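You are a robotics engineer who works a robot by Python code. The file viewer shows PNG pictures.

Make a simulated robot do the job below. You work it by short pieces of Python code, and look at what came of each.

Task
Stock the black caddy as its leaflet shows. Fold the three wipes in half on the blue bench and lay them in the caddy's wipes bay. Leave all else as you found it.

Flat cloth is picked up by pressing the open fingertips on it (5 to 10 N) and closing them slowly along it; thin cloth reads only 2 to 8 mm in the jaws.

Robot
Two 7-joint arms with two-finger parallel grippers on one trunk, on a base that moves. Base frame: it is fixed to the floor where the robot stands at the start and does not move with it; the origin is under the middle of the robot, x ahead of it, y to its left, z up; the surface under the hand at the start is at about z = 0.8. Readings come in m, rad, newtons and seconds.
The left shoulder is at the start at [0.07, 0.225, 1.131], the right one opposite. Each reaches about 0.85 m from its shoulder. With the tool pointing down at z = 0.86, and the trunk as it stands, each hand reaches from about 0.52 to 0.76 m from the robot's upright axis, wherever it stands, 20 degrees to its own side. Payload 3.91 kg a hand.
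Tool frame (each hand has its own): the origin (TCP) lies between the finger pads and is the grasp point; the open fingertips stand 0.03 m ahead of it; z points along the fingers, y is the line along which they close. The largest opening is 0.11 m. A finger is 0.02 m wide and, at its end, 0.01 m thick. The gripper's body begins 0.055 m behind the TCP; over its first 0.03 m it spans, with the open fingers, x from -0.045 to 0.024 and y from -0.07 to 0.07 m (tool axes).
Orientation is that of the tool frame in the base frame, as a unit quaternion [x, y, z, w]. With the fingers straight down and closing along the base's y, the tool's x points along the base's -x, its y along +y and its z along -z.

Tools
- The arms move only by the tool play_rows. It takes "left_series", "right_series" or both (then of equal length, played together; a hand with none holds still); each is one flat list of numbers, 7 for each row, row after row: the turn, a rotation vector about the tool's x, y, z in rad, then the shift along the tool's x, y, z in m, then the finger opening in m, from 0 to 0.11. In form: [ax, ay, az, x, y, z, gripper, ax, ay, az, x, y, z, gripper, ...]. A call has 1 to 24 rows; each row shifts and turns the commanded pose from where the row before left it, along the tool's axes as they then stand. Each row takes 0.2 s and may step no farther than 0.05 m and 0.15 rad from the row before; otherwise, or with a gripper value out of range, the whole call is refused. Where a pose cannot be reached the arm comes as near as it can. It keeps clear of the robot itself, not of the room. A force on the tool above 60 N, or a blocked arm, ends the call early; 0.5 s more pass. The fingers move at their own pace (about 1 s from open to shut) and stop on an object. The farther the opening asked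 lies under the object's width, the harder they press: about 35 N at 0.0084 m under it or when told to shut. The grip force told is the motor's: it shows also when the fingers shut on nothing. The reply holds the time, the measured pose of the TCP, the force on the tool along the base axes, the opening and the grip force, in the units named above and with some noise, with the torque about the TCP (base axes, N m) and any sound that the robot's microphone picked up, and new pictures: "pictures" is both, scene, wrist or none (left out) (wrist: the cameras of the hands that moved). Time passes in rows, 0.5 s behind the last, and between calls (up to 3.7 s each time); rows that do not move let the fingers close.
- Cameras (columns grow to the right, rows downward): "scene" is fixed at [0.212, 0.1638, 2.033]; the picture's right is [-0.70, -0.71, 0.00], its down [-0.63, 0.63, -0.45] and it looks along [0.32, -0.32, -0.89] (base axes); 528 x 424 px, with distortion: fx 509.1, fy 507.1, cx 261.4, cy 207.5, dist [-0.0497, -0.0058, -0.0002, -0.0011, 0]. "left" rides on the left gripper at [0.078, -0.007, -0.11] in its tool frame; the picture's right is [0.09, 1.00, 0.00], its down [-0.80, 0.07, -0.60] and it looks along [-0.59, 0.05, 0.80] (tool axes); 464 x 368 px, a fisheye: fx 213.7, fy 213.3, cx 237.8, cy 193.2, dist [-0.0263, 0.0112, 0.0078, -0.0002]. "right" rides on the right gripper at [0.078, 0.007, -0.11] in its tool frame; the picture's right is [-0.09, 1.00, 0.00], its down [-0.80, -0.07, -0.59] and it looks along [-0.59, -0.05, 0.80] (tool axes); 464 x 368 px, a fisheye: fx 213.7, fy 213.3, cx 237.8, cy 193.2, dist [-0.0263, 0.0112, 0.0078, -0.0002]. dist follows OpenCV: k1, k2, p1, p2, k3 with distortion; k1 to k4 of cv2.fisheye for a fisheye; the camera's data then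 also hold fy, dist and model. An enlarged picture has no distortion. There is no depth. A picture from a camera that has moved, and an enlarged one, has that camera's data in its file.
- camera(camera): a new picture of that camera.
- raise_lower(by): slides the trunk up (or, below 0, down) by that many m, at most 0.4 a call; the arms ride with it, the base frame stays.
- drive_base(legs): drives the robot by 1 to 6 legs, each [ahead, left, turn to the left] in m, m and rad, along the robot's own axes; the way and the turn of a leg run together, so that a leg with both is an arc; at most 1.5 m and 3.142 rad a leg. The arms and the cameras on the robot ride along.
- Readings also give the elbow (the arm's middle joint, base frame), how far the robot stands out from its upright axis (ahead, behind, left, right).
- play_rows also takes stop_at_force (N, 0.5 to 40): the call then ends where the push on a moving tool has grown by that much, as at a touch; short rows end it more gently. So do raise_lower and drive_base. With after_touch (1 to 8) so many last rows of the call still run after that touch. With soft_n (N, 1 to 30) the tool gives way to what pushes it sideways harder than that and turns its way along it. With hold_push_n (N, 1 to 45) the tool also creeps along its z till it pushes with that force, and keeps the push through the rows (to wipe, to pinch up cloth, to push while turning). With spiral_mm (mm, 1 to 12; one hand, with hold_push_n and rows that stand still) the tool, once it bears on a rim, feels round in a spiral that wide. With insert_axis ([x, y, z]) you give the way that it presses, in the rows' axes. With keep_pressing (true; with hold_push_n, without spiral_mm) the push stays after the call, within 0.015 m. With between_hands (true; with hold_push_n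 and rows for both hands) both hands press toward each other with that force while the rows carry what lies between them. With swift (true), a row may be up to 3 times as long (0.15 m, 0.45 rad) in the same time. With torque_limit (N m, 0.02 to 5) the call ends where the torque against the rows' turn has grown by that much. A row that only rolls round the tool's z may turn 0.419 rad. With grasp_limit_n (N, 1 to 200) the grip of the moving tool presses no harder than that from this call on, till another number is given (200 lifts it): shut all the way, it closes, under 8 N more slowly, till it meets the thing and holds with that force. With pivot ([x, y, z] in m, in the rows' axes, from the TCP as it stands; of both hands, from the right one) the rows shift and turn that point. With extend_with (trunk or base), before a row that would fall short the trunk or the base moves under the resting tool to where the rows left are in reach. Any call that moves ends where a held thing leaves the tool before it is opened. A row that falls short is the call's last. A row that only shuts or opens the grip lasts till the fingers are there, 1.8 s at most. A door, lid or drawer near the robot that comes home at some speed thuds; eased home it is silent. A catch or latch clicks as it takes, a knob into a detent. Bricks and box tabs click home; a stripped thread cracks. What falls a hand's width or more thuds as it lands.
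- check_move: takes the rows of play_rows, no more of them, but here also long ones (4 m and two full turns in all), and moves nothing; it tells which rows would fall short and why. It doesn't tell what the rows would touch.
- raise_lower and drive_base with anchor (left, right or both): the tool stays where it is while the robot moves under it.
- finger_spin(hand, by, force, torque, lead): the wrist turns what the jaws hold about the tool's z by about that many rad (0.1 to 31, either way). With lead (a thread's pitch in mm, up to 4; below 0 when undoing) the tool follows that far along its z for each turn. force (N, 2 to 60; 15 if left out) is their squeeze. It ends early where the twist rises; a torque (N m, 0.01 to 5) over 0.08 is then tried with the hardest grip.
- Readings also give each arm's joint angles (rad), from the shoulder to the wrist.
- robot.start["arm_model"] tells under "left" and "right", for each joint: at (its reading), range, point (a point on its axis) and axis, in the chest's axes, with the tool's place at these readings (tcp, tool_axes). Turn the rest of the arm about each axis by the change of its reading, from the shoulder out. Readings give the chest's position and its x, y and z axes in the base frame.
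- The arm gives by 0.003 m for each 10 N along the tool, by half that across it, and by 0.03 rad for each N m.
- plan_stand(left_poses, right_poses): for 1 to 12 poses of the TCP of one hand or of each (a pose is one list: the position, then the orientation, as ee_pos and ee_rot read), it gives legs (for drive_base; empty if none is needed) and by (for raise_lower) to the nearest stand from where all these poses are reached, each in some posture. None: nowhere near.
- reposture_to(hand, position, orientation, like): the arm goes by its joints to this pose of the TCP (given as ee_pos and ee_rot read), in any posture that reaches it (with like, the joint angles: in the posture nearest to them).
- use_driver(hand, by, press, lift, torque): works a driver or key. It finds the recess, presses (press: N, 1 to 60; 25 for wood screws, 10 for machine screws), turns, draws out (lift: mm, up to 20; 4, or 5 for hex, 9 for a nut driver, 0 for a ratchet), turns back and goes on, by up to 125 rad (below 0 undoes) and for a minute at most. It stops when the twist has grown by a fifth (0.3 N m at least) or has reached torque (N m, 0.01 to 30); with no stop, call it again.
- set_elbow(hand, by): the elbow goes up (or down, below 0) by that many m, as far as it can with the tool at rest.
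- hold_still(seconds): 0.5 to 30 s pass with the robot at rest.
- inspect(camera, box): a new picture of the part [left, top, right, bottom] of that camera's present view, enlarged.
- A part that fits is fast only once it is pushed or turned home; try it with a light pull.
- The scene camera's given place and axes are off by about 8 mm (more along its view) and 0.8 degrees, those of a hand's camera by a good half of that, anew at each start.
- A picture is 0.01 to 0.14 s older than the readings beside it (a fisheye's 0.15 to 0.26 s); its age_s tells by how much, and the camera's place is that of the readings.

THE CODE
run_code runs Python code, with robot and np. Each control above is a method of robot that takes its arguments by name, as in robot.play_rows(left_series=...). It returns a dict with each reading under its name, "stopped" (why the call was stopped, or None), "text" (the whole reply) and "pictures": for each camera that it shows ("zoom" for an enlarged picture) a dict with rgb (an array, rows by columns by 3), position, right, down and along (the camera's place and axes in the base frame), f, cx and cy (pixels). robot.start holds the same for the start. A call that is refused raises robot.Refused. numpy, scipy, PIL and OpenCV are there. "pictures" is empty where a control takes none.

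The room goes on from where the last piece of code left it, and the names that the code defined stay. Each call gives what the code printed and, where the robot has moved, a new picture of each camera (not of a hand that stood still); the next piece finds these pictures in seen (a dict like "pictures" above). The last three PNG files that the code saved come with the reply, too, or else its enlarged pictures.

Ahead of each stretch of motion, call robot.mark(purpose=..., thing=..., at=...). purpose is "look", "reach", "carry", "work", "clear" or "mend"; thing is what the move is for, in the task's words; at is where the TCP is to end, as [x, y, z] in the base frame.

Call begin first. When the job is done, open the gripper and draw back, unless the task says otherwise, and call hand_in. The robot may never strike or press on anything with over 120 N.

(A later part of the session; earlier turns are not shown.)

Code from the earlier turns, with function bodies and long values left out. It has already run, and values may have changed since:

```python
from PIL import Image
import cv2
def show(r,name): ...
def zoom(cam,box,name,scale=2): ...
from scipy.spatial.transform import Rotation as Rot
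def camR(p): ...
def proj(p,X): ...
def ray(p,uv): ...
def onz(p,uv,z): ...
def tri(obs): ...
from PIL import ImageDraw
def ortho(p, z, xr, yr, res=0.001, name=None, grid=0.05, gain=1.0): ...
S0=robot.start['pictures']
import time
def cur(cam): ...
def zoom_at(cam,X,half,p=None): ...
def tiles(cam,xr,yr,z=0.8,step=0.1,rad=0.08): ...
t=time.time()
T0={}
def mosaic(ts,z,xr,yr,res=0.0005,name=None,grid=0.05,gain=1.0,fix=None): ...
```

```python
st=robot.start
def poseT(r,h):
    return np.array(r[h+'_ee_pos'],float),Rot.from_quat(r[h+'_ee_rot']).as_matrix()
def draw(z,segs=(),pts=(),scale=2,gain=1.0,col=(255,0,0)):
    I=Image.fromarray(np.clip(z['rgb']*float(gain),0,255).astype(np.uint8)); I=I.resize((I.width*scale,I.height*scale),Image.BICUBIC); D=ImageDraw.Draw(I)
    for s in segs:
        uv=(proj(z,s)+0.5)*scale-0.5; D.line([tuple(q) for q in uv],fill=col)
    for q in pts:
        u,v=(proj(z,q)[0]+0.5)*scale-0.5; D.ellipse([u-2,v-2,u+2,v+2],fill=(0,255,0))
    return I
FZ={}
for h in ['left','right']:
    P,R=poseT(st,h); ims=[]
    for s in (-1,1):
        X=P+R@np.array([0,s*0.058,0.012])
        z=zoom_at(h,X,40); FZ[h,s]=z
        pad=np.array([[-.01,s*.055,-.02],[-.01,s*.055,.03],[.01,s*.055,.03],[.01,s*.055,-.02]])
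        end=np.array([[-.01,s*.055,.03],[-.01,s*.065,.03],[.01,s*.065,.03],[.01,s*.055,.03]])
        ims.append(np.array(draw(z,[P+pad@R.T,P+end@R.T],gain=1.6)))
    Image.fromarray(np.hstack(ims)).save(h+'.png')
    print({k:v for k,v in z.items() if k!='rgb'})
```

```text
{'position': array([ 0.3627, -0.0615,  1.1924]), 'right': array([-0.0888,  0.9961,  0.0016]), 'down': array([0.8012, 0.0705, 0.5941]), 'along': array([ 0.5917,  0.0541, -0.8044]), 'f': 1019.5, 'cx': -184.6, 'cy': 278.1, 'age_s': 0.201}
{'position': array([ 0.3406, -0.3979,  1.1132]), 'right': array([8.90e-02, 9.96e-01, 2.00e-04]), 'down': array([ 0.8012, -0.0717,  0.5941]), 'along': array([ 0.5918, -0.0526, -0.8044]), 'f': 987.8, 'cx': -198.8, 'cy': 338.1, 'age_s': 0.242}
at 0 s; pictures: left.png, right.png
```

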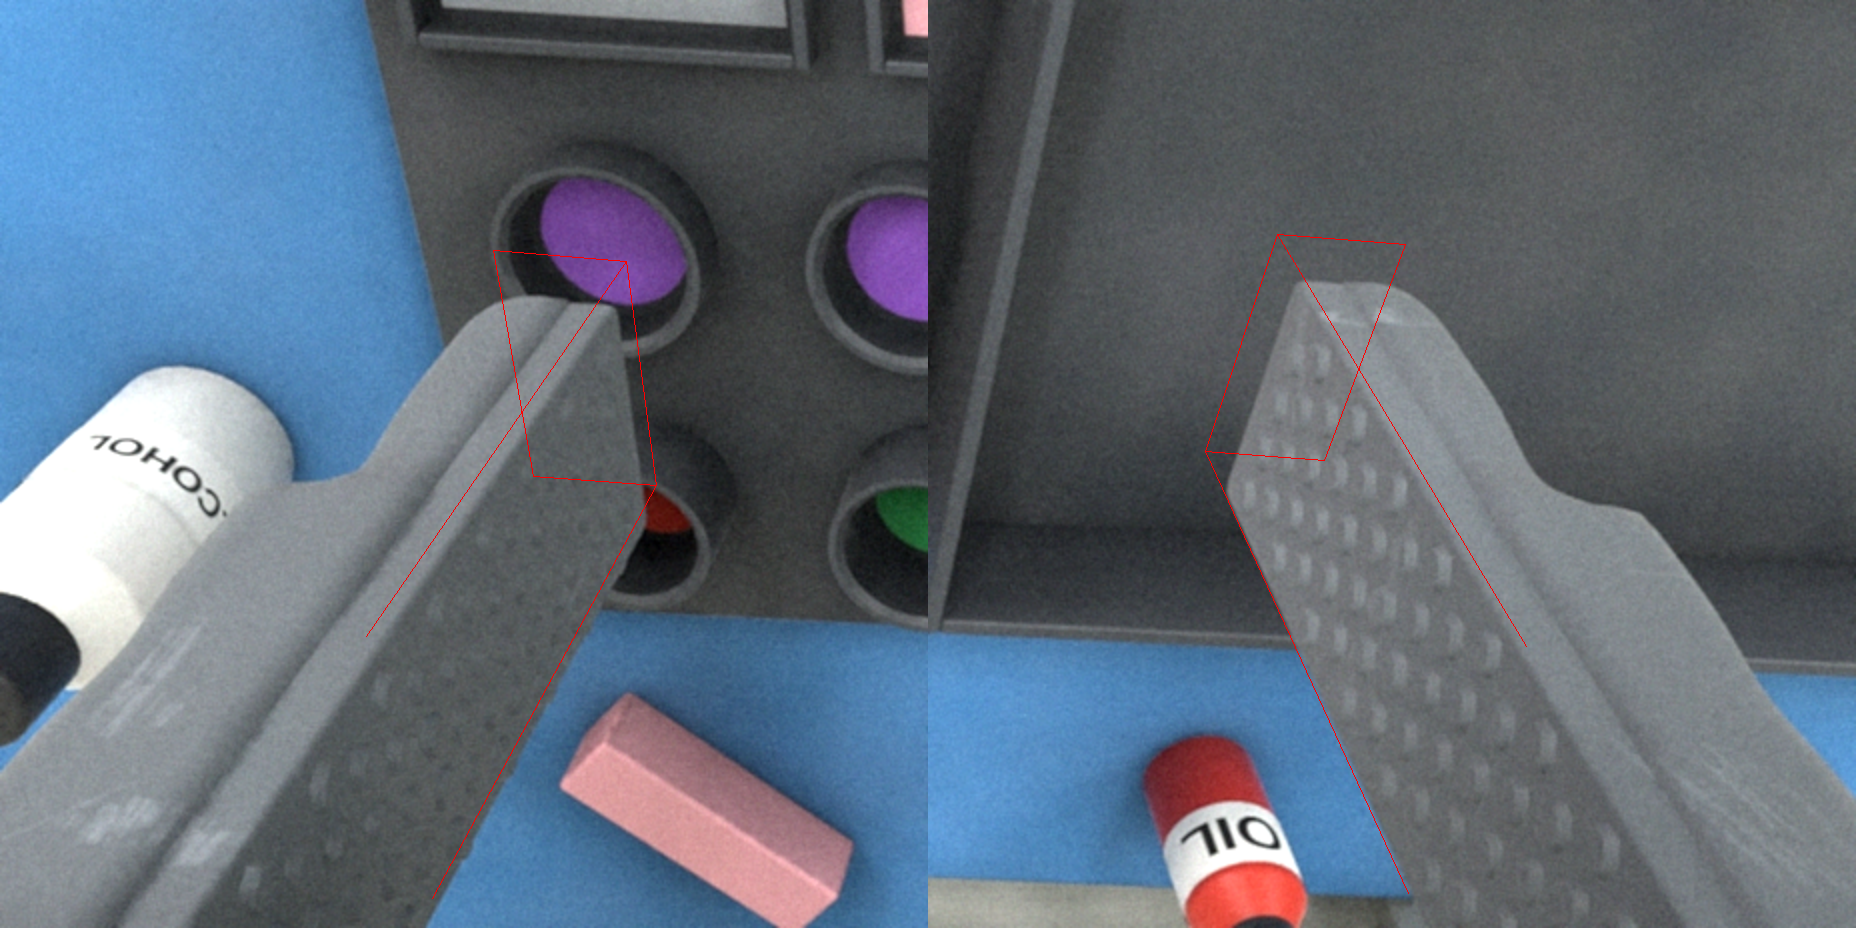

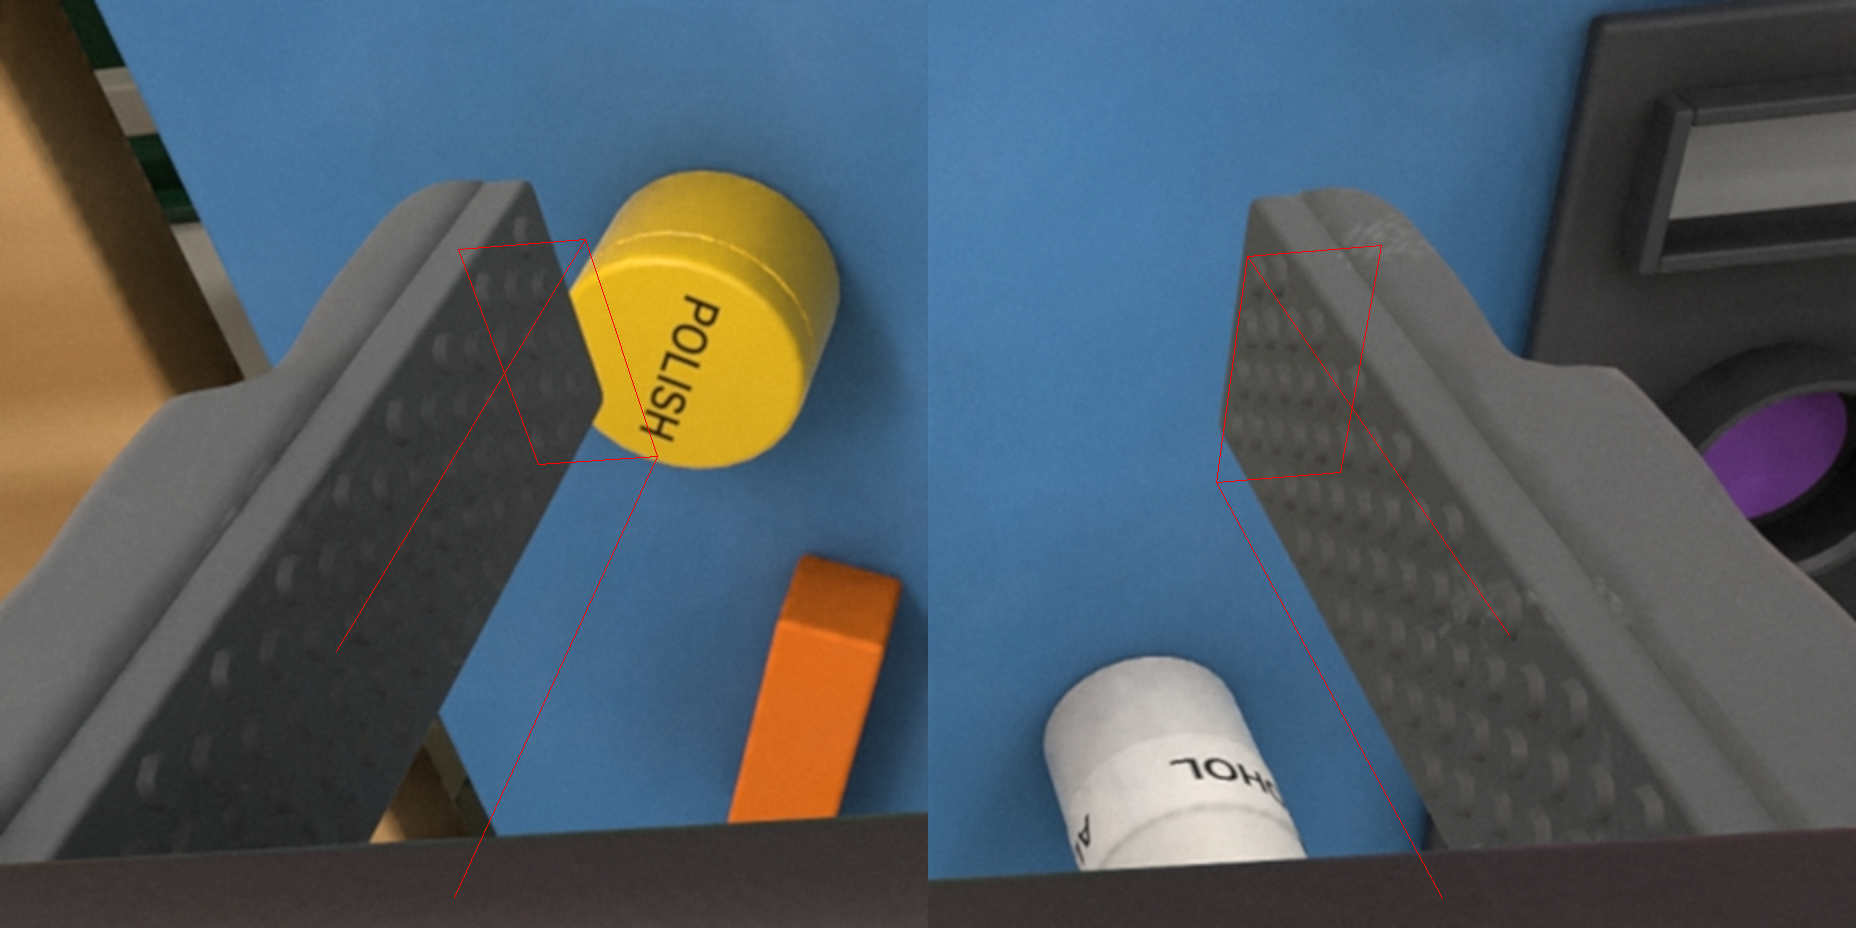

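```python
from scipy.optimize import least_squares
CAL={c:np.zeros(6) for c in ['scene','left','right']}
for c in T0:
    for z in T0[c]: z['cam']=c
for (h,s),z in FZ.items(): z['cam']=h
for c in S0: S0[c]['cam']=c
def fix(p,cal=None):
    if p.get('fixed'): return p
    cal=(cal or CAL)[p['cam']]; R=camR(p); q=dict(p)
    U,_,Vt=np.linalg.svd(R); R=U@Vt
    R2=R@Rot.from_rotvec(cal[:3]).as_matrix()
    q['position']=np.array(p['position'])+R@cal[3:]; q['right'],q['down'],q['along']=R2.T; q['fixed']=True
    return q
def m2d(c,px,top=(0.8,0.1),res=0.0005,z=0.8):
    X=np.array([top[0]-px[1]*res,top[1]-px[0]*res,z]); d=(X-S0[c]['position'])@camR(S0[c]); return d/np.linalg.norm(d)
C=dict(
gFL=[(811,731),(813,721),(806,738)],gFR=[(1316,744),(1328,732),(1316,752)],pFR=[(699,752),(701,742),(696,758)],
pFL=[(199,755),(197,747),(179,759)],bFR=[(87,755),(80,747),(53,759)],cNR=[(683,679),(685,667),(679,686)],
y1=[(1001,505),(1031,481),(973,488)],y2=[None,(1305,552),(1252,563)],p2=[(773,810),(790,806),(717,816)],p1=[(346,179),(333,130),None],
w1=[(875,334),(957,228),None],rW1=[(210,392),(192,363),(113,360)],rW2=[(344,389),(333,360),(260,358)],rY1=[(210,521),(199,504),(147,511)],
rY2=[None,(336,500),(290,509)],rP1=[None,(474,498),(431,507)],
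pb1=[(553,139),(554,103),None],pb2=[(660,230),(665,198),None],gb1=[(989,215),(1007,181),None],gb2=[(1105,293),(1130,262),None],
ob1=[(1272,310),(1304,281),None],ob2=[(1306,326),(1340,297),None],ob3=[(1217,432),(1245,415),(1211,430)],ob4=[(1250,448),(1282,430),(1246,446)],
bay=[(127,316),(89,268),None])
cams=['scene','left','right']
OB=[(k,c,m2d(c,px)) for k,v in C.items() for c,px in zip(cams,v) if px]
FO={('left',-1):[(616,309),(647,520),(193,928),(428,928)],('left',1):[(369,283),(299,490),(759,928),(500,928)],
    ('right',-1):[(531,182),(604,400),(48,860),(370,842)],('right',1):[(324,200),(292,425),(777,833),(519,848)]}
names=list(C)
def finger_res(cal,g):
    out=[]
    for (h,s),px in FO.items():
        P,R=poseT(st,h); z=fix(FZ[h,s],cal); v=ray(z,(np.array(px)+0.5)/2-0.5)@R; o=(z['position']-P)@R
        for i,sx in enumerate((1,-1)):
            X=np.array([sx*g[0],s*g[1],g[2]]); d=X-o; out+=list(np.cross(d,v[i])/0.0003)
            n=np.cross(v[2+i],[0,0,1]); n/=np.linalg.norm(n); out.append(n@d/0.0003)
    return out+[(g[0]-0.01)/0.0005,(g[1]-0.055)/0.0003,(g[2]-0.03)/0.0005]
def res(x):
    cal={c:x[6*i:6*i+6] for i,c in enumerate(cams)}; g=x[18:21]; Xs=x[21:].reshape(-1,3); out=finger_res(cal,g)
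    F={c:fix(S0[c],cal) for c in cams}
    for k,c,d in OB:
        w=camR(F[c])@d; out+=list(np.cross(Xs[names.index(k)]-F[c]['position'],w)/0.0006)
    for c in cams:
        out+=list(cal[c][:3]/(0.012 if c=='scene' else 0.007))+list(cal[c][3:]/(0.01 if c=='scene' else 0.004))
    zs=Xs[:5,2]; out+=list((zs-zs.mean())/0.001)
    return np.array(out)
x0=np.r_[np.zeros(18),0.01,0.055,0.03,np.tile([0.5,-0.2,0.8],len(names))]
sol=least_squares(res,x0,x_scale=0.001,loss='soft_l1'); x=sol.x
np.set_printoptions(precision=4,suppress=True,linewidth=160)
print('cost',sol.cost,len(sol.fun),np.abs(sol.fun).max())
for i,c in enumerate(cams): CAL[c]=x[6*i:6*i+6].copy(); print(c,CAL[c])
print(x[18:21]); 
PT={k:x[21:].reshape(-1,3)[i] for i,k in enumerate(names)}
for k in names: print(k,PT[k])
print(np.round(sol.fun[:35],1))
```

```text
cost 20.85167778629954 247 2.3163519278489773
scene [ 0.0012  0.0014 -0.0009 -0.0037  0.0009  0.0017]
left [ 0.0024 -0.      0.0009 -0.0004 -0.0032  0.003 ]
right [-0.0017 -0.0083 -0.0074  0.0035  0.0033  0.006 ]
[0.0095 0.0551 0.0299]
gFL [ 0.4366 -0.3045  0.7999]
gFR [ 0.4306 -0.5576  0.8003]
pFR [ 0.4266 -0.2495  0.7988]
pFL [0.4245 0.0006 0.8   ]
bFR [0.424  0.0574 0.8021]
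cNR [ 0.4629 -0.2414  0.7985]
y1 [ 0.5421 -0.3875  0.8268]
y2 [ 0.5096 -0.5148  0.8258]
p2 [ 0.3924 -0.2743  0.8312]
p1 [ 0.6998 -0.0666  0.8301]
w1 [ 0.6024 -0.2984  0.8946]
rW1 [ 0.5978 -0.0013  0.8246]
rW2 [ 0.5992 -0.0667  0.8248]
rY1 [ 0.5372 -0.0027  0.8143]
rY2 [ 0.5389 -0.0681  0.8141]
rP1 [ 0.5399 -0.1337  0.8145]
pb1 [ 0.725  -0.1711  0.8169]
pb2 [ 0.6803 -0.2237  0.8168]
gb1 [ 0.6884 -0.386   0.8161]
gb2 [ 0.6497 -0.4432  0.8168]
ob1 [ 0.6415 -0.5263  0.8159]
ob2 [ 0.6335 -0.5428  0.8163]
ob3 [ 0.5802 -0.5005  0.8137]
ob4 [ 0.5723 -0.5167  0.8146]
bay [0.6293 0.0413 0.8407]
[ 0.  -0.4 -0.1  0.4 -0.2  0.7  0.1  0.  -0.1 -0.4  0.2 -0.2 -0.3 -0.1 -0.1  0.2  0.  -0.3 -0.2  0.3  0.3 -0.4  0.  -0.5  0.1  0.   0.  -0.8  0.3  1.  -0.2
  0.4 -0.9  0.4 -0.2]
at 0 s; pictures: none, as the robot has not moved
```

```python
from scipy.ndimage import map_coordinates, gaussian_filter1d
def best_tile(ts,P):
    b=None;bs=-9
    for p in ts:
        p=fix(p); H,W=p['rgb'].shape[:2]
        if ((P-p['position'])@p['along']).min()<0.01: continue
        uv=proj(p,P); s=min(uv[:,0].min()/W,1-uv[:,0].max()/W,uv[:,1].min()/H,1-uv[:,1].max()/H)
        if s>bs: b,bs=p,s
    return b,bs
def sample(p,P):
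    uv=proj(p,P.reshape(-1,3)); im=p['rgb'].astype(np.float32)
    return np.stack([map_coordinates(im[...,k],[uv[:,1],uv[:,0]],order=1,mode='constant',cval=np.nan) for k in range(3)],1).reshape(P.shape[:-1]+(3,))
def edges(p,pts,nrm,w=0.002,mode='edge',sig=0.00025,width=0.003):
    st_=0.0001; pad=0.001+(width if mode=='ridge' else 0); d=np.arange(-w-pad,w+pad+1e-9,st_)
    P=pts[:,None]+nrm[:,None]*d[None,:,None]; I=sample(p,P)
    g=gaussian_filter1d(I,sig/st_,axis=1,order=1)
    if mode=='edge': s=np.linalg.norm(g,axis=2)
    elif mode=='up': s=g.sum(2)
    elif mode=='down': s=-g.sum(2)
    else:
        k=int(round(width/2/st_)); gs=g.sum(2); a=np.roll(gs,k,1); b=-np.roll(gs,-k,1); s=a+b
    s=np.nan_to_num(s); s[:,np.abs(d)>w]=-1
    i=s.argmax(1); return pts+nrm*d[i][:,None], s.max(1), d[i]
def circ(c,r,n=72,a0=0,a1=2*np.pi):
    a=np.linspace(a0,a1,n,endpoint=False); N=np.stack([np.cos(a),np.sin(a),0*a],1); return np.array(c)+r*N,N
def fit_ring(views,c,r,fixz=False,width=0.003,ws=(0.002,0.001,0.0007)):
    c=np.array(c,float)
    for w in ws:
        obs=[]
        for ts in views:
            P,N=circ(c,r); p,s=best_tile(ts,P)
            Q,S,d=edges(p,P,N,w,'ridge',width=width); m=S>0.4*np.median(S); obs.append((p['position'],Q[m]))
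        def f(x):
            z=c[2] if fixz else x[2]; out=[]
            for o,Q in obs:
                Z=o+(Q-o)*((z-o[2])/(Q[:,2]-o[2]))[:,None]; out.append(np.hypot(Z[:,0]-x[0],Z[:,1]-x[1])-x[3])
            return np.r_[np.concatenate(out)/0.0002,(x[2]-c[2])/0.01]
        s=least_squares(f,np.r_[c,r],loss='cauchy',x_scale=0.001); c=s.x[:3]; r=s.x[3]
    return c,r,np.median(np.abs(s.fun))*0.2
RG={}
init=dict(W1=(0.5978,-0.0013,0.8247,0.021),W2=(0.5992,-0.0667,0.8247,0.021),G=(0.6005,-0.132,0.8247,0.0185),R=(0.602,-0.1975,0.8247,0.0165),
 Y1=(0.5372,-0.0027,0.8143,0.0225),Y2=(0.5389,-0.0681,0.8143,0.0225),P1=(0.5399,-0.1337,0.8143,0.0195),P2=(0.5413,-0.199,0.8143,0.0195))
for k,v in init.items():
    vs={'W1':cams,'W2':cams,'Y1':cams,'R':['left']}.get(k,['left','right'])
    c,r,e=fit_ring([T0[c] for c in vs],v[:3],v[3],fixz=len(vs)==1); RG[k]=(c,r); print(k,c,round(r,4),round(e,2))
    for cc in vs:
        c2,r2,e=fit_ring([T0[cc]],c,r,fixz=True); print('    ',cc,(c2-c)*1000,round(r2,4),round(e,2))
mosaic(T0['left'],0.8247,(0.56,0.64),(-0.25,0.05),res=0.0002,name='a.png',gain=2.5,fix=fix,grid=0.01)
mosaic(T0['left'],0.8143,(0.50,0.58),(-0.25,0.05),res=0.0002,name='b.png',gain=2.5,fix=fix,grid=0.01)
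a=mosaic(T0['left'],0.81,(0.455,0.515),(-0.25,0.05),res=0.0002,fix=fix)
b=mosaic(T0['right'],0.81,(0.455,0.515),(-0.25,0.05),res=0.0002,fix=fix)
c=mosaic(T0['scene'],0.81,(0.455,0.515),(-0.25,0.05),res=0.0002,fix=fix)
Image.fromarray(np.clip(np.vstack([a*2.5,b*3.,c*3.]),0,255).astype(np.uint8)).save('c.png')
```

```text
W1 [ 0.597  -0.0011  0.8244] 0.0214 0.24
     scene [-0.357   0.0862  0.    ] 0.0218 0.12
     left [-0.4511 -0.052   0.    ] 0.0213 0.11
     right [-0.158  -1.0982  0.    ] 0.0207 0.19
W2 [ 0.5984 -0.0666  0.8236] 0.0216 0.23
     scene [0.1503 0.1847 0.    ] 0.0218 0.11
     left [-0.2068 -0.0473  0.    ] 0.0217 0.12
     right [0.517  0.0119 0.    ] 0.0211 0.13
G [ 0.6002 -0.1321  0.8241] 0.0181 0.21
     left [-0.1906  0.044   0.    ] 0.0183 0.1
     right [-0.2822  0.6482  0.    ] 0.0176 0.28
R [ 0.6017 -0.1951  0.8247] 0.0163 0.18
     left [0.1943 0.4562 0.    ] 0.0159 0.14
Y1 [ 0.5364 -0.0028  0.8131] 0.0228 0.27
     scene [0.1696 0.1625 0.    ] 0.0229 0.21
     left [-0.201 -0.035  0.   ] 0.0228 0.11
     right [0.6765 0.2864 0.    ] 0.0223 0.17
Y2 [ 0.5382 -0.0683  0.8134] 0.0225 0.22
     left [-0.4423  0.0095  0.    ] 0.0228 0.11
     right [0.3846 0.1856 0.    ] 0.0222 0.18
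P1 [ 0.5399 -0.1337  0.8138] 0.0194 0.12
     left [-0.4783  0.1681  0.    ] 0.0197 0.1
     right [0.2245 0.179  0.    ] 0.0192 0.16
P2 [ 0.5417 -0.197   0.814 ] 0.0193 0.16
     left [ 0.4247 -0.2056  0.    ] 0.0192 0.2
     right [-0.1913  0.7635  0.    ] 0.0187 0.11
at 0 s; pictures: a.png, b.png, c.png
```

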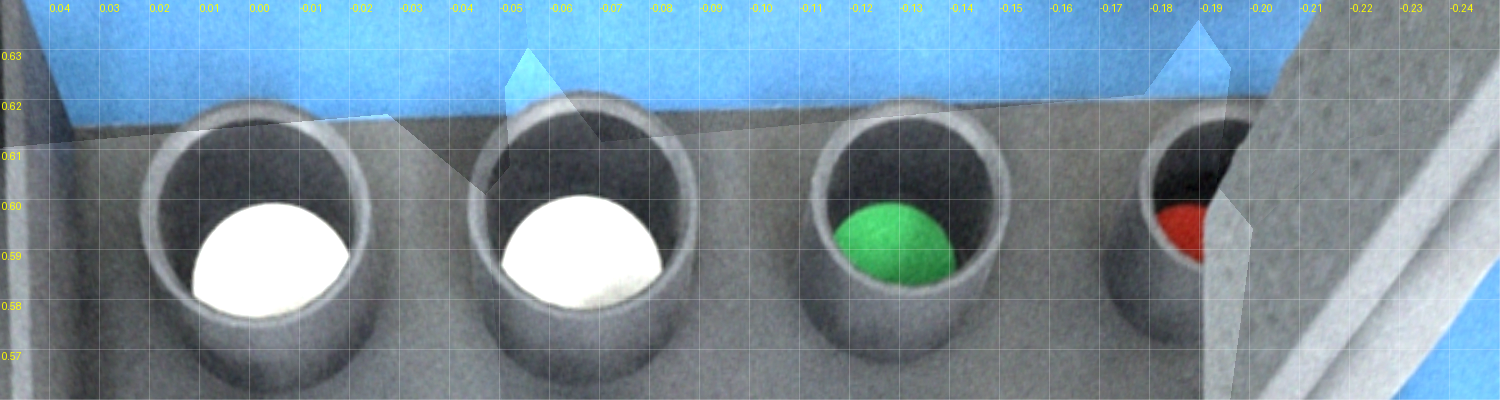

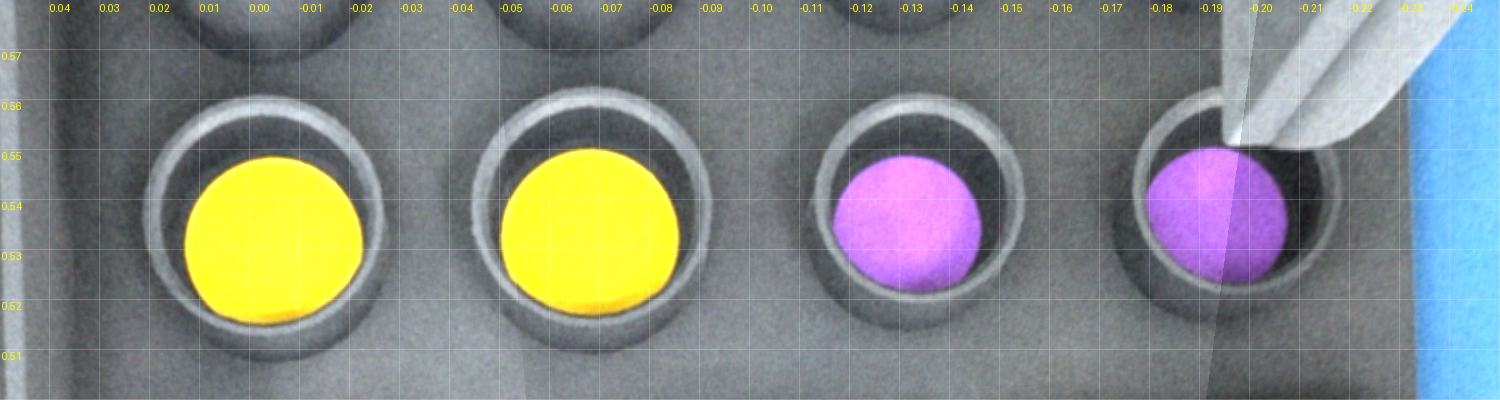

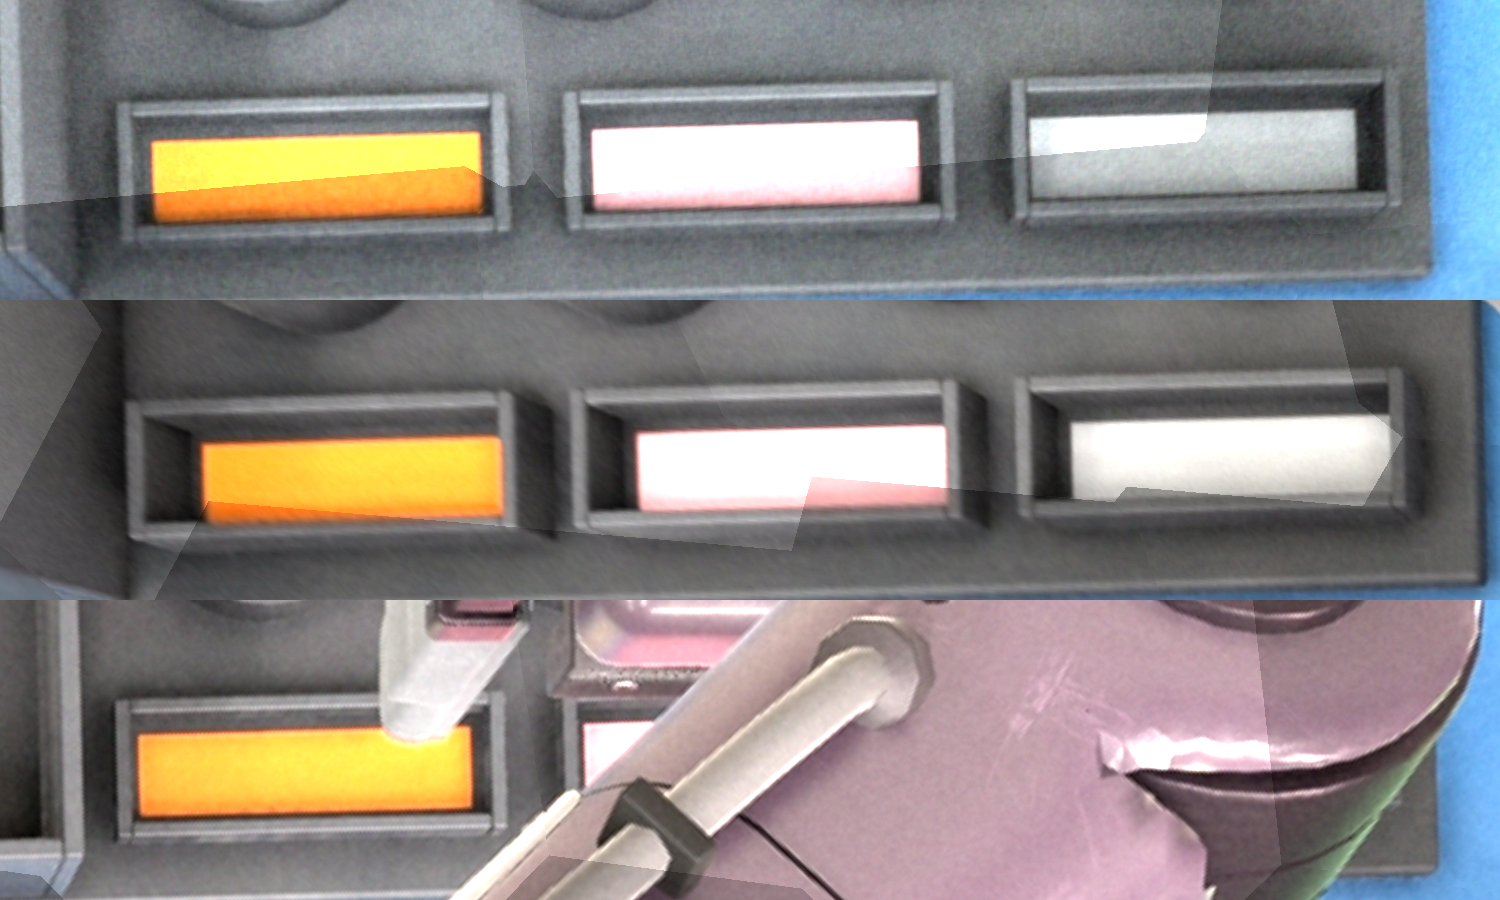

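```python
def sil(o,c,r,z0,z1,n=15):
    d=np.array([c[0]-o[0],c[1]-o[1],0]); D=np.linalg.norm(d); d/=D; t=np.array([-d[1],d[0],0]); P=[];N=[]
    for s in(-1,1):
        nn=s*t*np.sqrt(1-(r/D)**2)-d*r/D
        for z in np.linspace(z0,z1,n): P.append(np.array([c[0],c[1],z])+r*nn); N.append(nn)
    return np.array(P),np.array(N)
def fit_cyl(views,c,rtop,rbody,zb=(0.803,0.82),z0=0.7995,ws=(0.003,0.0015,0.0008),fixz=False,bottom=True,name=None,fixr=False):
    x=np.r_[c,rtop,rbody]; x00=x.copy(); same=abs(rtop-rbody)<1e-6
    for w in ws:
        obs=[]; ims=[]
        for ts in views:
            o=fix(ts[0])['position']; a=np.arctan2(x[1]-o[1],x[0]-o[0]); segs=[]
            parts=[('top',)+circ(x[:3],x[3],40,a-np.pi/2,a+np.pi/2),('sil',)+sil(o,x,x[4],*zb)]
            if bottom: parts.append(('bot',)+circ([x[0],x[1],z0],x[4],30,a+np.pi/2+.2,a+3*np.pi/2-.2))
            p,s=best_tile(ts,np.vstack([q[1] for q in parts])); pts=[]
            for kind,P,N in parts:
                Q,S,d=edges(p,P,N,w); m=S>0.3*np.median(S); obs.append((kind,o,Q[m])); pts+=list(Q[m])
            ims.append((p,pts))
        def f(x):
            out=[]
            for kind,o,Q in obs:
                if kind=='sil':
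                    v=Q[:,:2]-o[:2]; v/=np.linalg.norm(v,axis=1)[:,None]; e=x[:2]-o[:2]; out.append(np.abs(v[:,0]*e[1]-v[:,1]*e[0])-x[4])
                else:
                    z,r=(x[2],x[3]) if kind=='top' else (z0,x[4])
                    Z=o+(Q-o)*((z-o[2])/(Q[:,2]-o[2]))[:,None]; out.append(np.hypot(Z[:,0]-x[0],Z[:,1]-x[1])-r)
            return np.r_[np.concatenate(out)/0.0003,(x[2]-x00[2])/(0.00002 if fixz else 0.01),(x[3]-x[4])/0.0001*same,(x[3:]-x00[3:])/(0.00002 if fixr else 0.01)]
        s=least_squares(f,x,loss='cauchy',x_scale=0.001); x=s.x
    if name:
        out=[]
        for p,pts in ims:
            I=draw(p,[circ(x[:3],x[3])[0],circ([x[0],x[1],z0],x[4])[0]],pts,gain=1.5,scale=2); uv=proj(p,np.array(pts))*2; cc=(uv.min(0)+uv.max(0))/2; hh=(uv.max(0)-uv.min(0)).max()/2+25
            out.append(np.array(I.crop((int(cc[0]-hh),int(cc[1]-hh),int(cc[0]+hh),int(cc[1]+hh))).resize((300,300))))
        DBG[name]=np.hstack(out)
    return x,np.median(np.abs(s.fun))*0.3
DBG={}; IT={}
def dbg(name='a.png'):
    L=list(DBG.values()); W=max(a.shape[1] for a in L); rows=[];curr=[]
    for a in L:
        if sum(b.shape[1] for b in curr)+a.shape[1]>1500: rows.append(curr);curr=[]
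        curr.append(a)
    rows.append(curr); rows=[np.hstack(r) for r in rows]; W=max(r.shape[1] for r in rows)
    Image.fromarray(np.vstack([np.pad(r,((0,0),(0,W-r.shape[1]),(0,0))) for r in rows])).save(name); DBG.clear()
def look(cam,X,rad=0.06):
    p=cur(cam); p['cam']=cam; q=fix(p); H,W=p['rgb'].shape[:2]
    c=np.array(X)+rad*np.array([q['right'],-q['right'],q['down'],-q['down']]); uv=proj(q,c); l,t=uv.min(0); r_,b=uv.max(0)
    box=[int(max(0,l)),int(max(0,t)),int(min(W,r_)),int(min(H,b))]
    z=robot.inspect(camera=cam,box=box)['pictures']['zoom']; z['cam']=cam; return z
spec=dict(y1=([0.5421,-0.3875,0.8268],.02,.02,cams),y2=([0.5096,-0.5148,0.8258],.02,.02,['left','right']),p2=([0.3924,-0.2743,0.8312],.0167,.0167,cams),
 p1=([0.6998,-0.0666,0.8301],.0167,.0167,['scene','left']),w1=([0.6024,-0.2984,0.8946],.011,.0185,['scene','left']),w2=([0.696,-0.537,0.8946],.011,.0185,['scene']),
 red=([0.703,0.132,0.872],.008,.0135,['scene']),green=([0.698,0.253,0.882],.009,.0155,['scene']))
for k,(c,rt,rb,vs) in spec.items():
    V=[[look(cc,[c[0],c[1],(c[2]+0.8)/2],0.07)] for cc in vs]
    x,e=fit_cyl(V,c,rt,rb,zb=(0.803,0.8+(c[2]-0.8)*0.6),name=k); IT[k]=x; print(k,x,round(e,2))
dbg()
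mosaic(T0['scene'],0.8165,(0.55,0.75),(-0.58,-0.14),res=0.0003,name='b.png',gain=1.8,fix=fix,grid=0.01)
zoom('scene',[170,100,290,230],'c.png')
```

```text
y1 [ 0.5419 -0.3872  0.8266  0.0203  0.0205] 0.22
y2 [ 0.5098 -0.5144  0.8257  0.0201  0.0204] 0.22
p2 [ 0.3926 -0.2741  0.8308  0.0171  0.0173] 0.19
p1 [ 0.6982 -0.0659  0.8321  0.0172  0.0171] 0.11
w1 [ 0.6013 -0.297   0.8955  0.0119  0.0193] 0.19
w2 [ 0.6973 -0.5375  0.8963  0.0121  0.0191] 0.12
red [0.7033 0.1343 0.8745 0.0086 0.0142] 0.07
green [0.6965 0.2528 0.8845 0.0098 0.0162] 0.09
at 0 s; pictures: a.png, b.png, c.png
```

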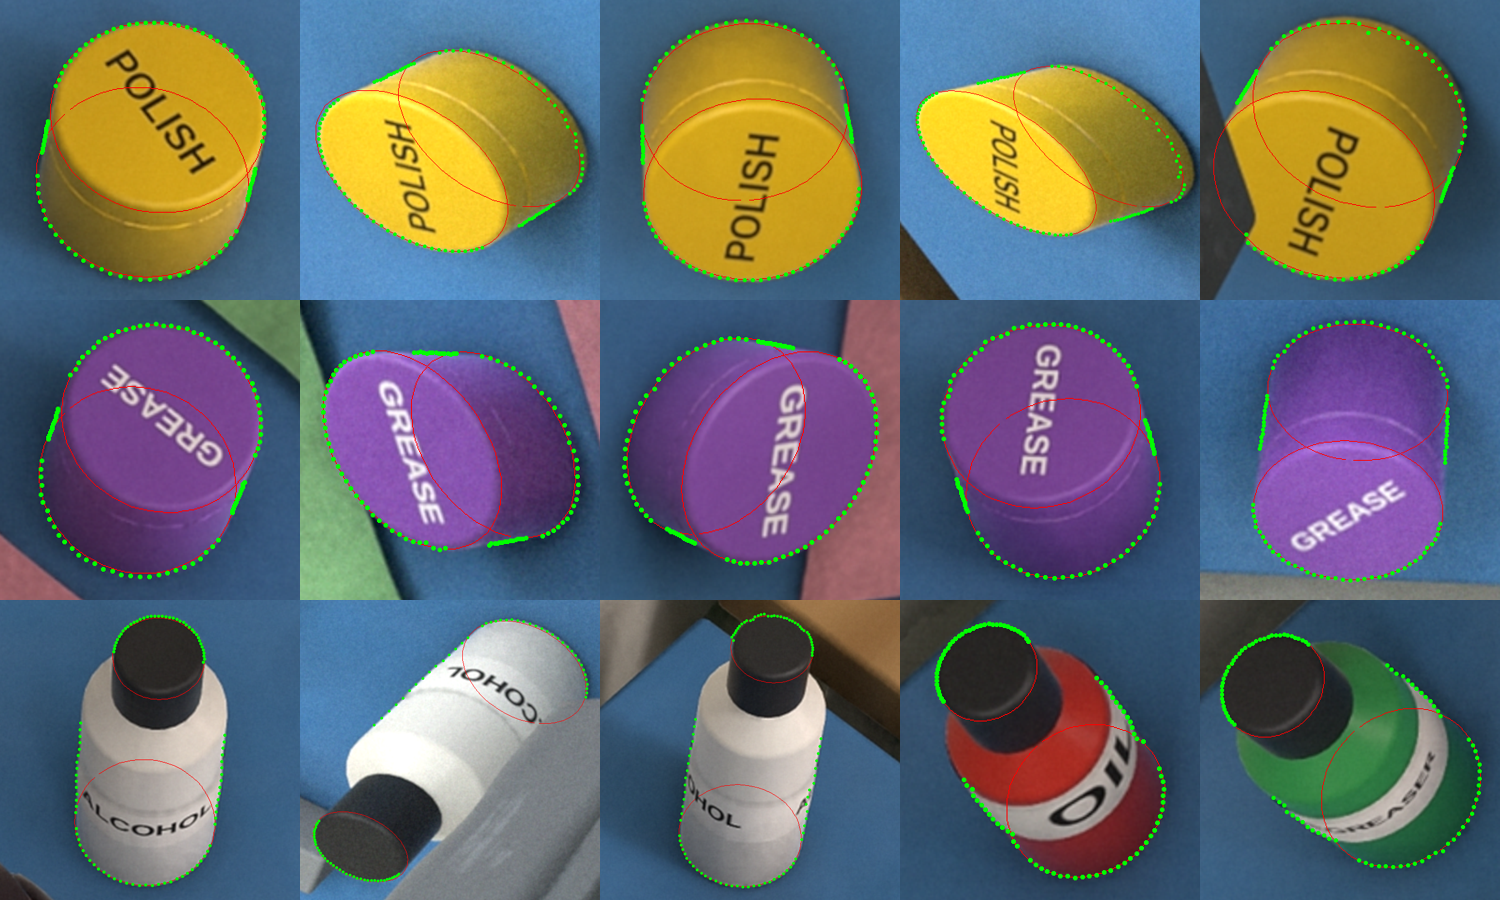

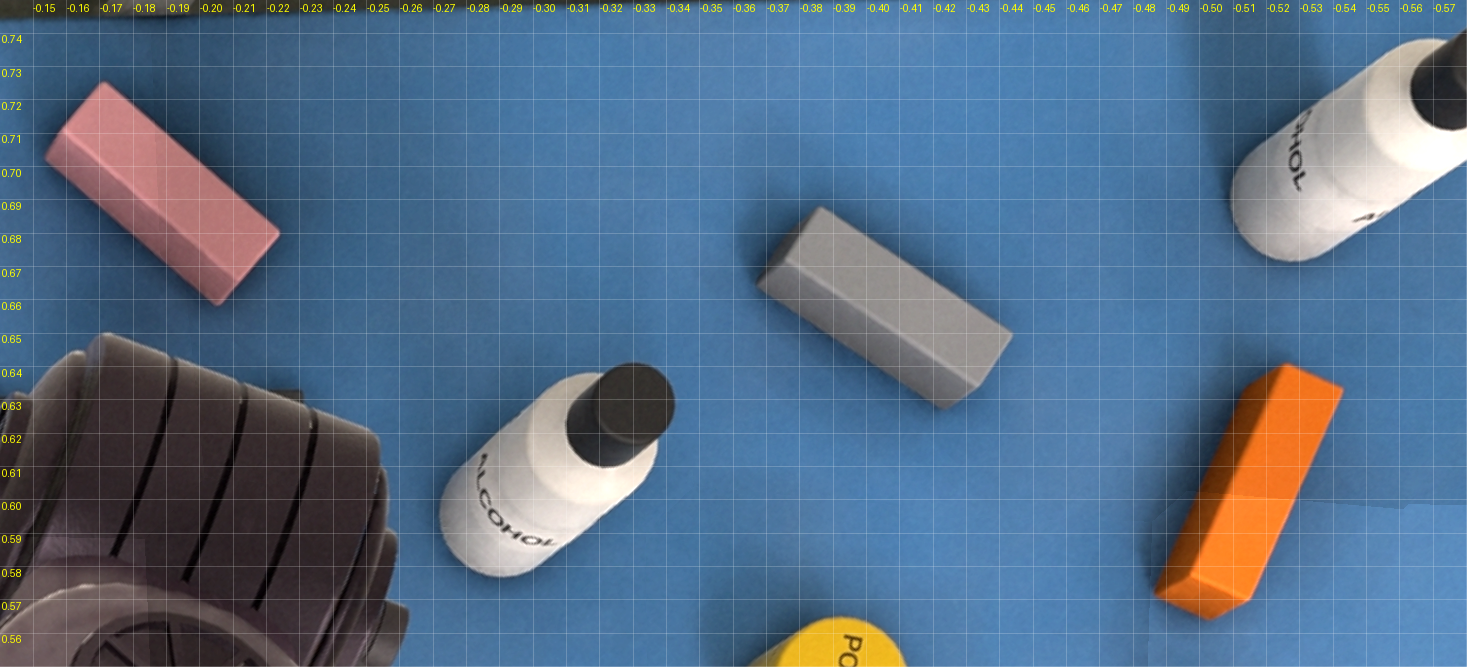

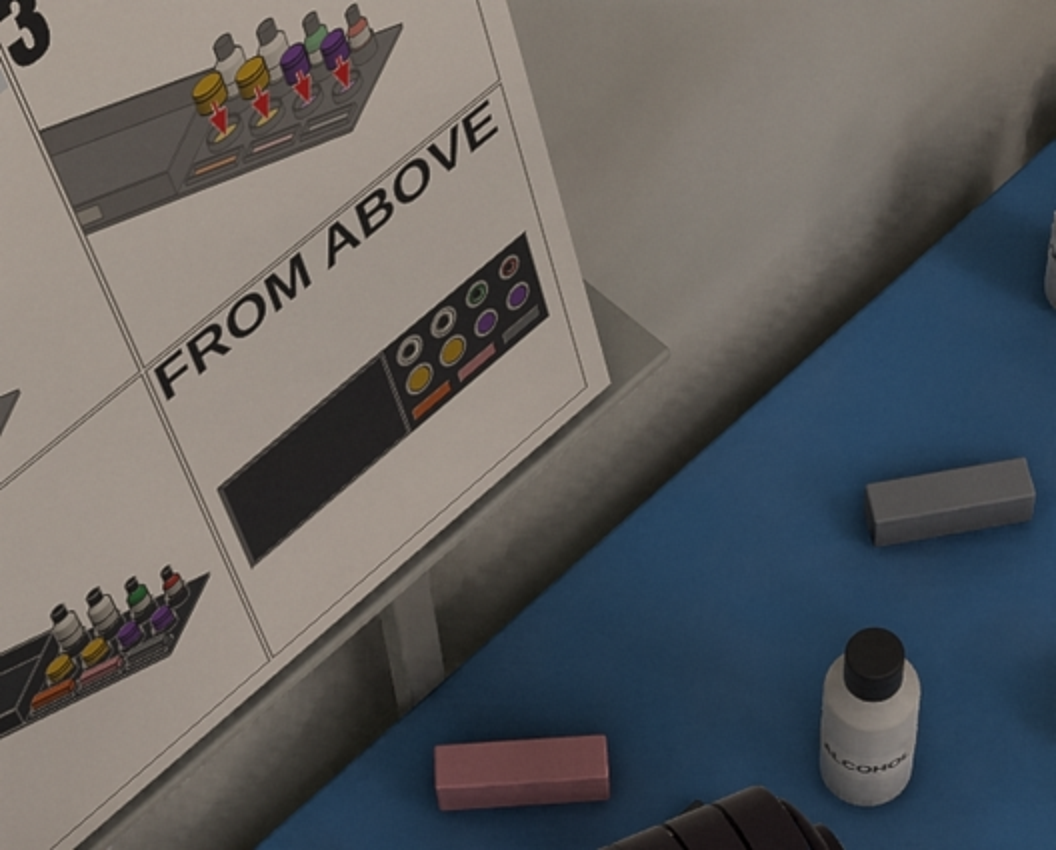

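```python
zl=zoom('scene',[20,235,150,335],'a.png')
im=np.hstack([cv2.resize(S0[c]['rgb'],None,fx=2,fy=2,interpolation=cv2.INTER_CUBIC) for c in ['left','right']])
Image.fromarray(im).save('b.png')
mosaic([S0['scene']],0.8,(0.65,1.25),(-0.6,0.45),res=0.001,name='c.png',gain=1.3,fix=fix)
```

```text
at 0 s; pictures: a.png, b.png, c.png
```

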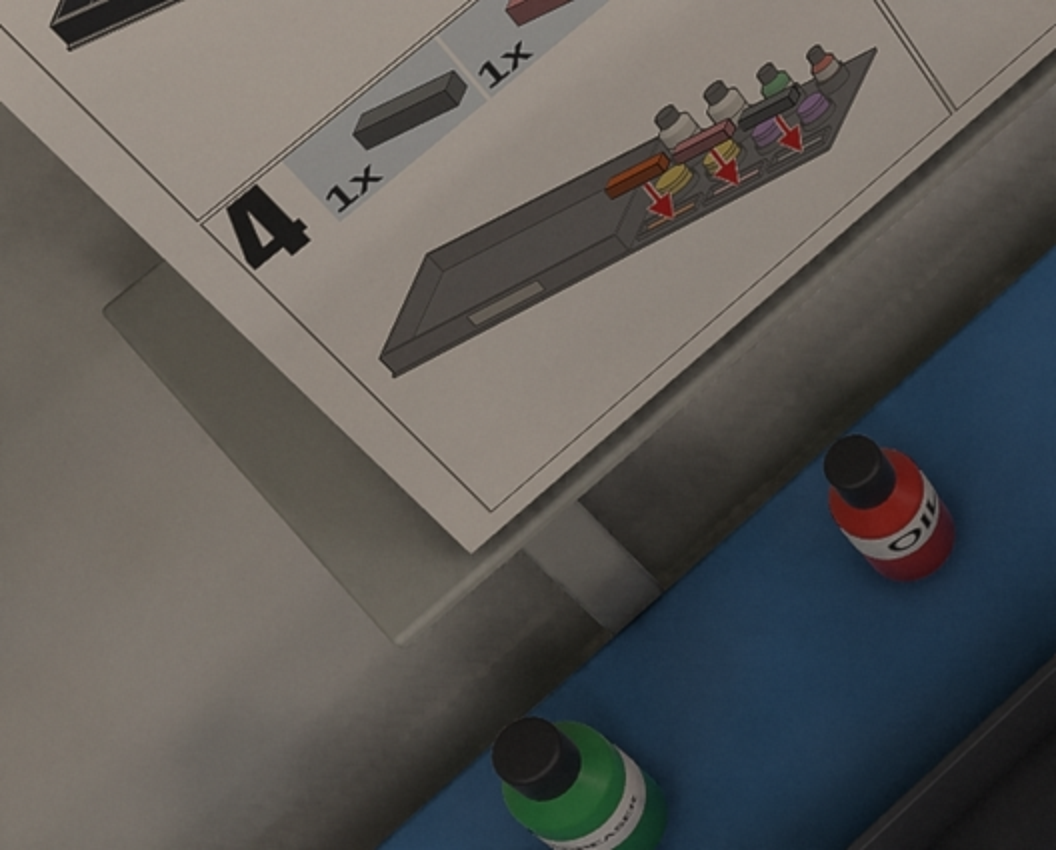

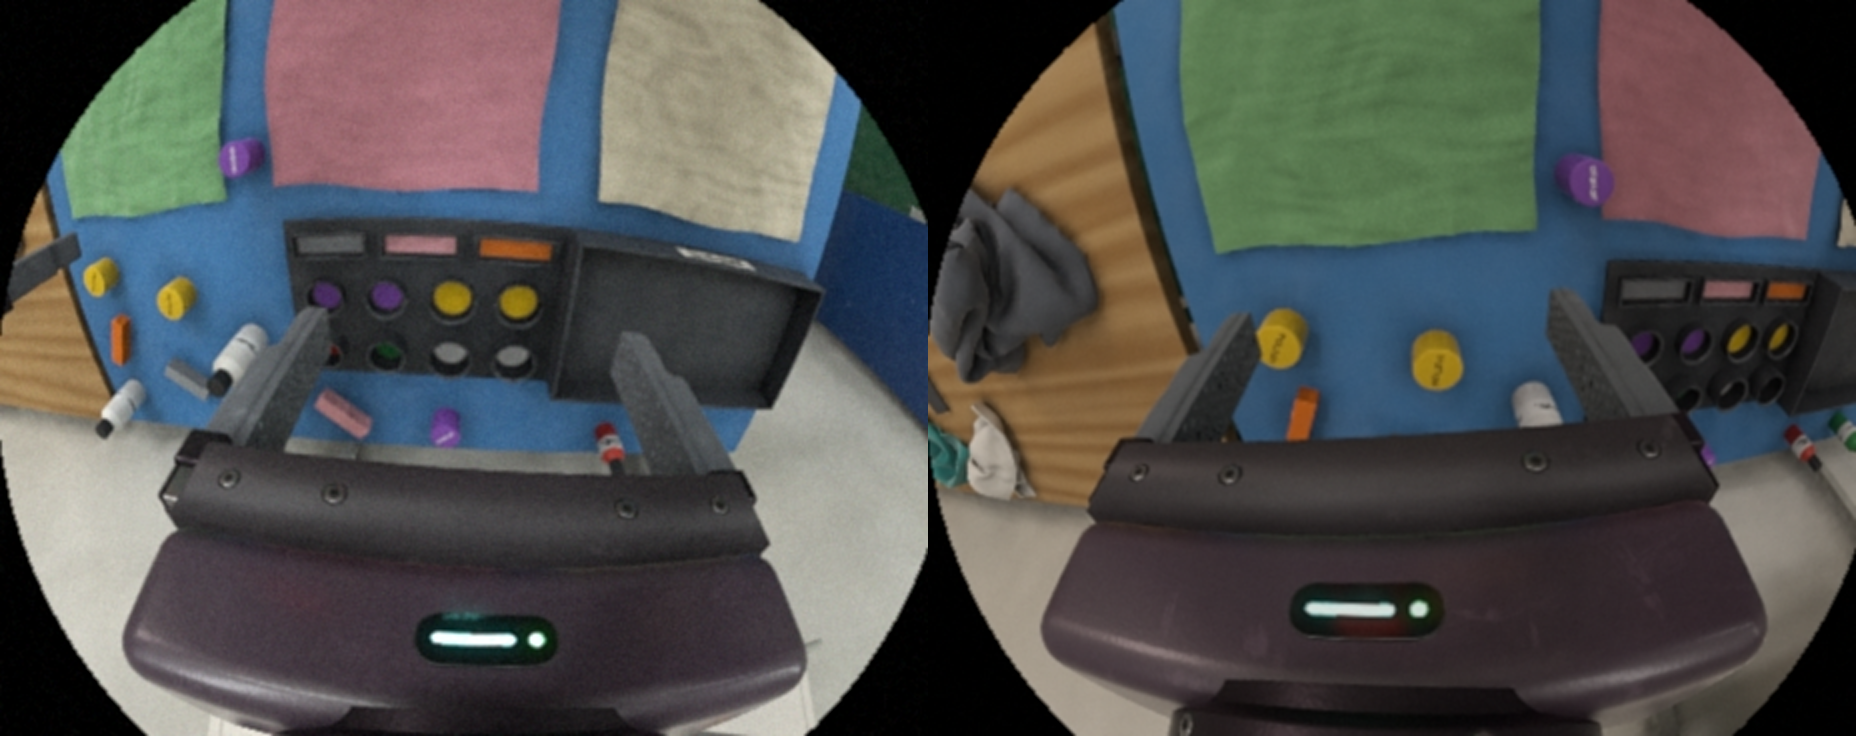

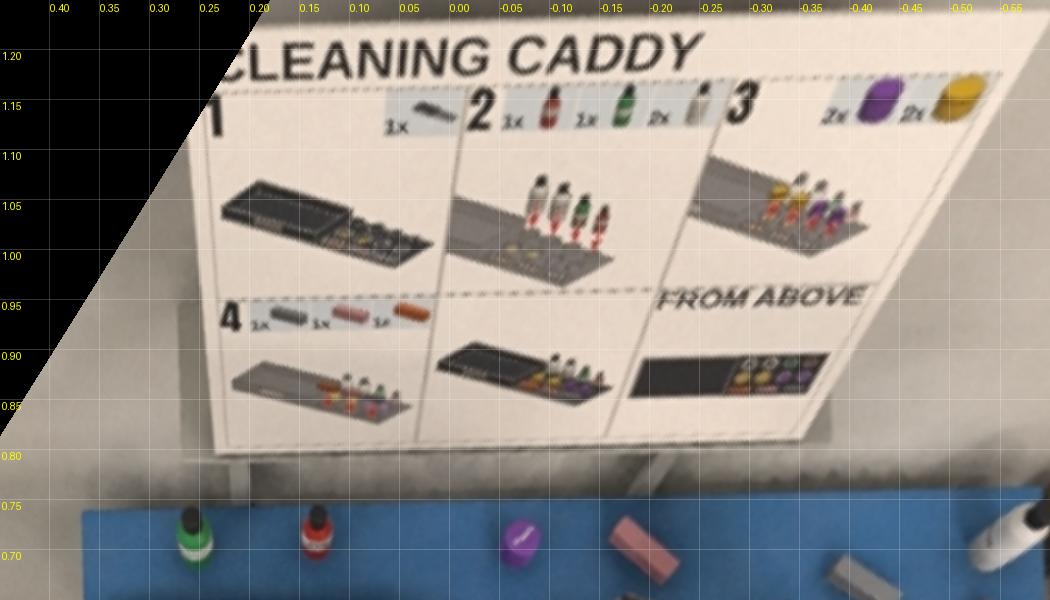

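```python
za=zoom('right',[400,195,464,290],'a.png'); za['cam']='right'
zb=zoom('left',[370,290,440,368],'b.png'); zb['cam']='left'
zc=zoom('left',[70,310,140,368],'c.png'); zc['cam']='left'
zl['cam']='scene'
```

```text
at 0 s; pictures: a.png, b.png, c.png
```

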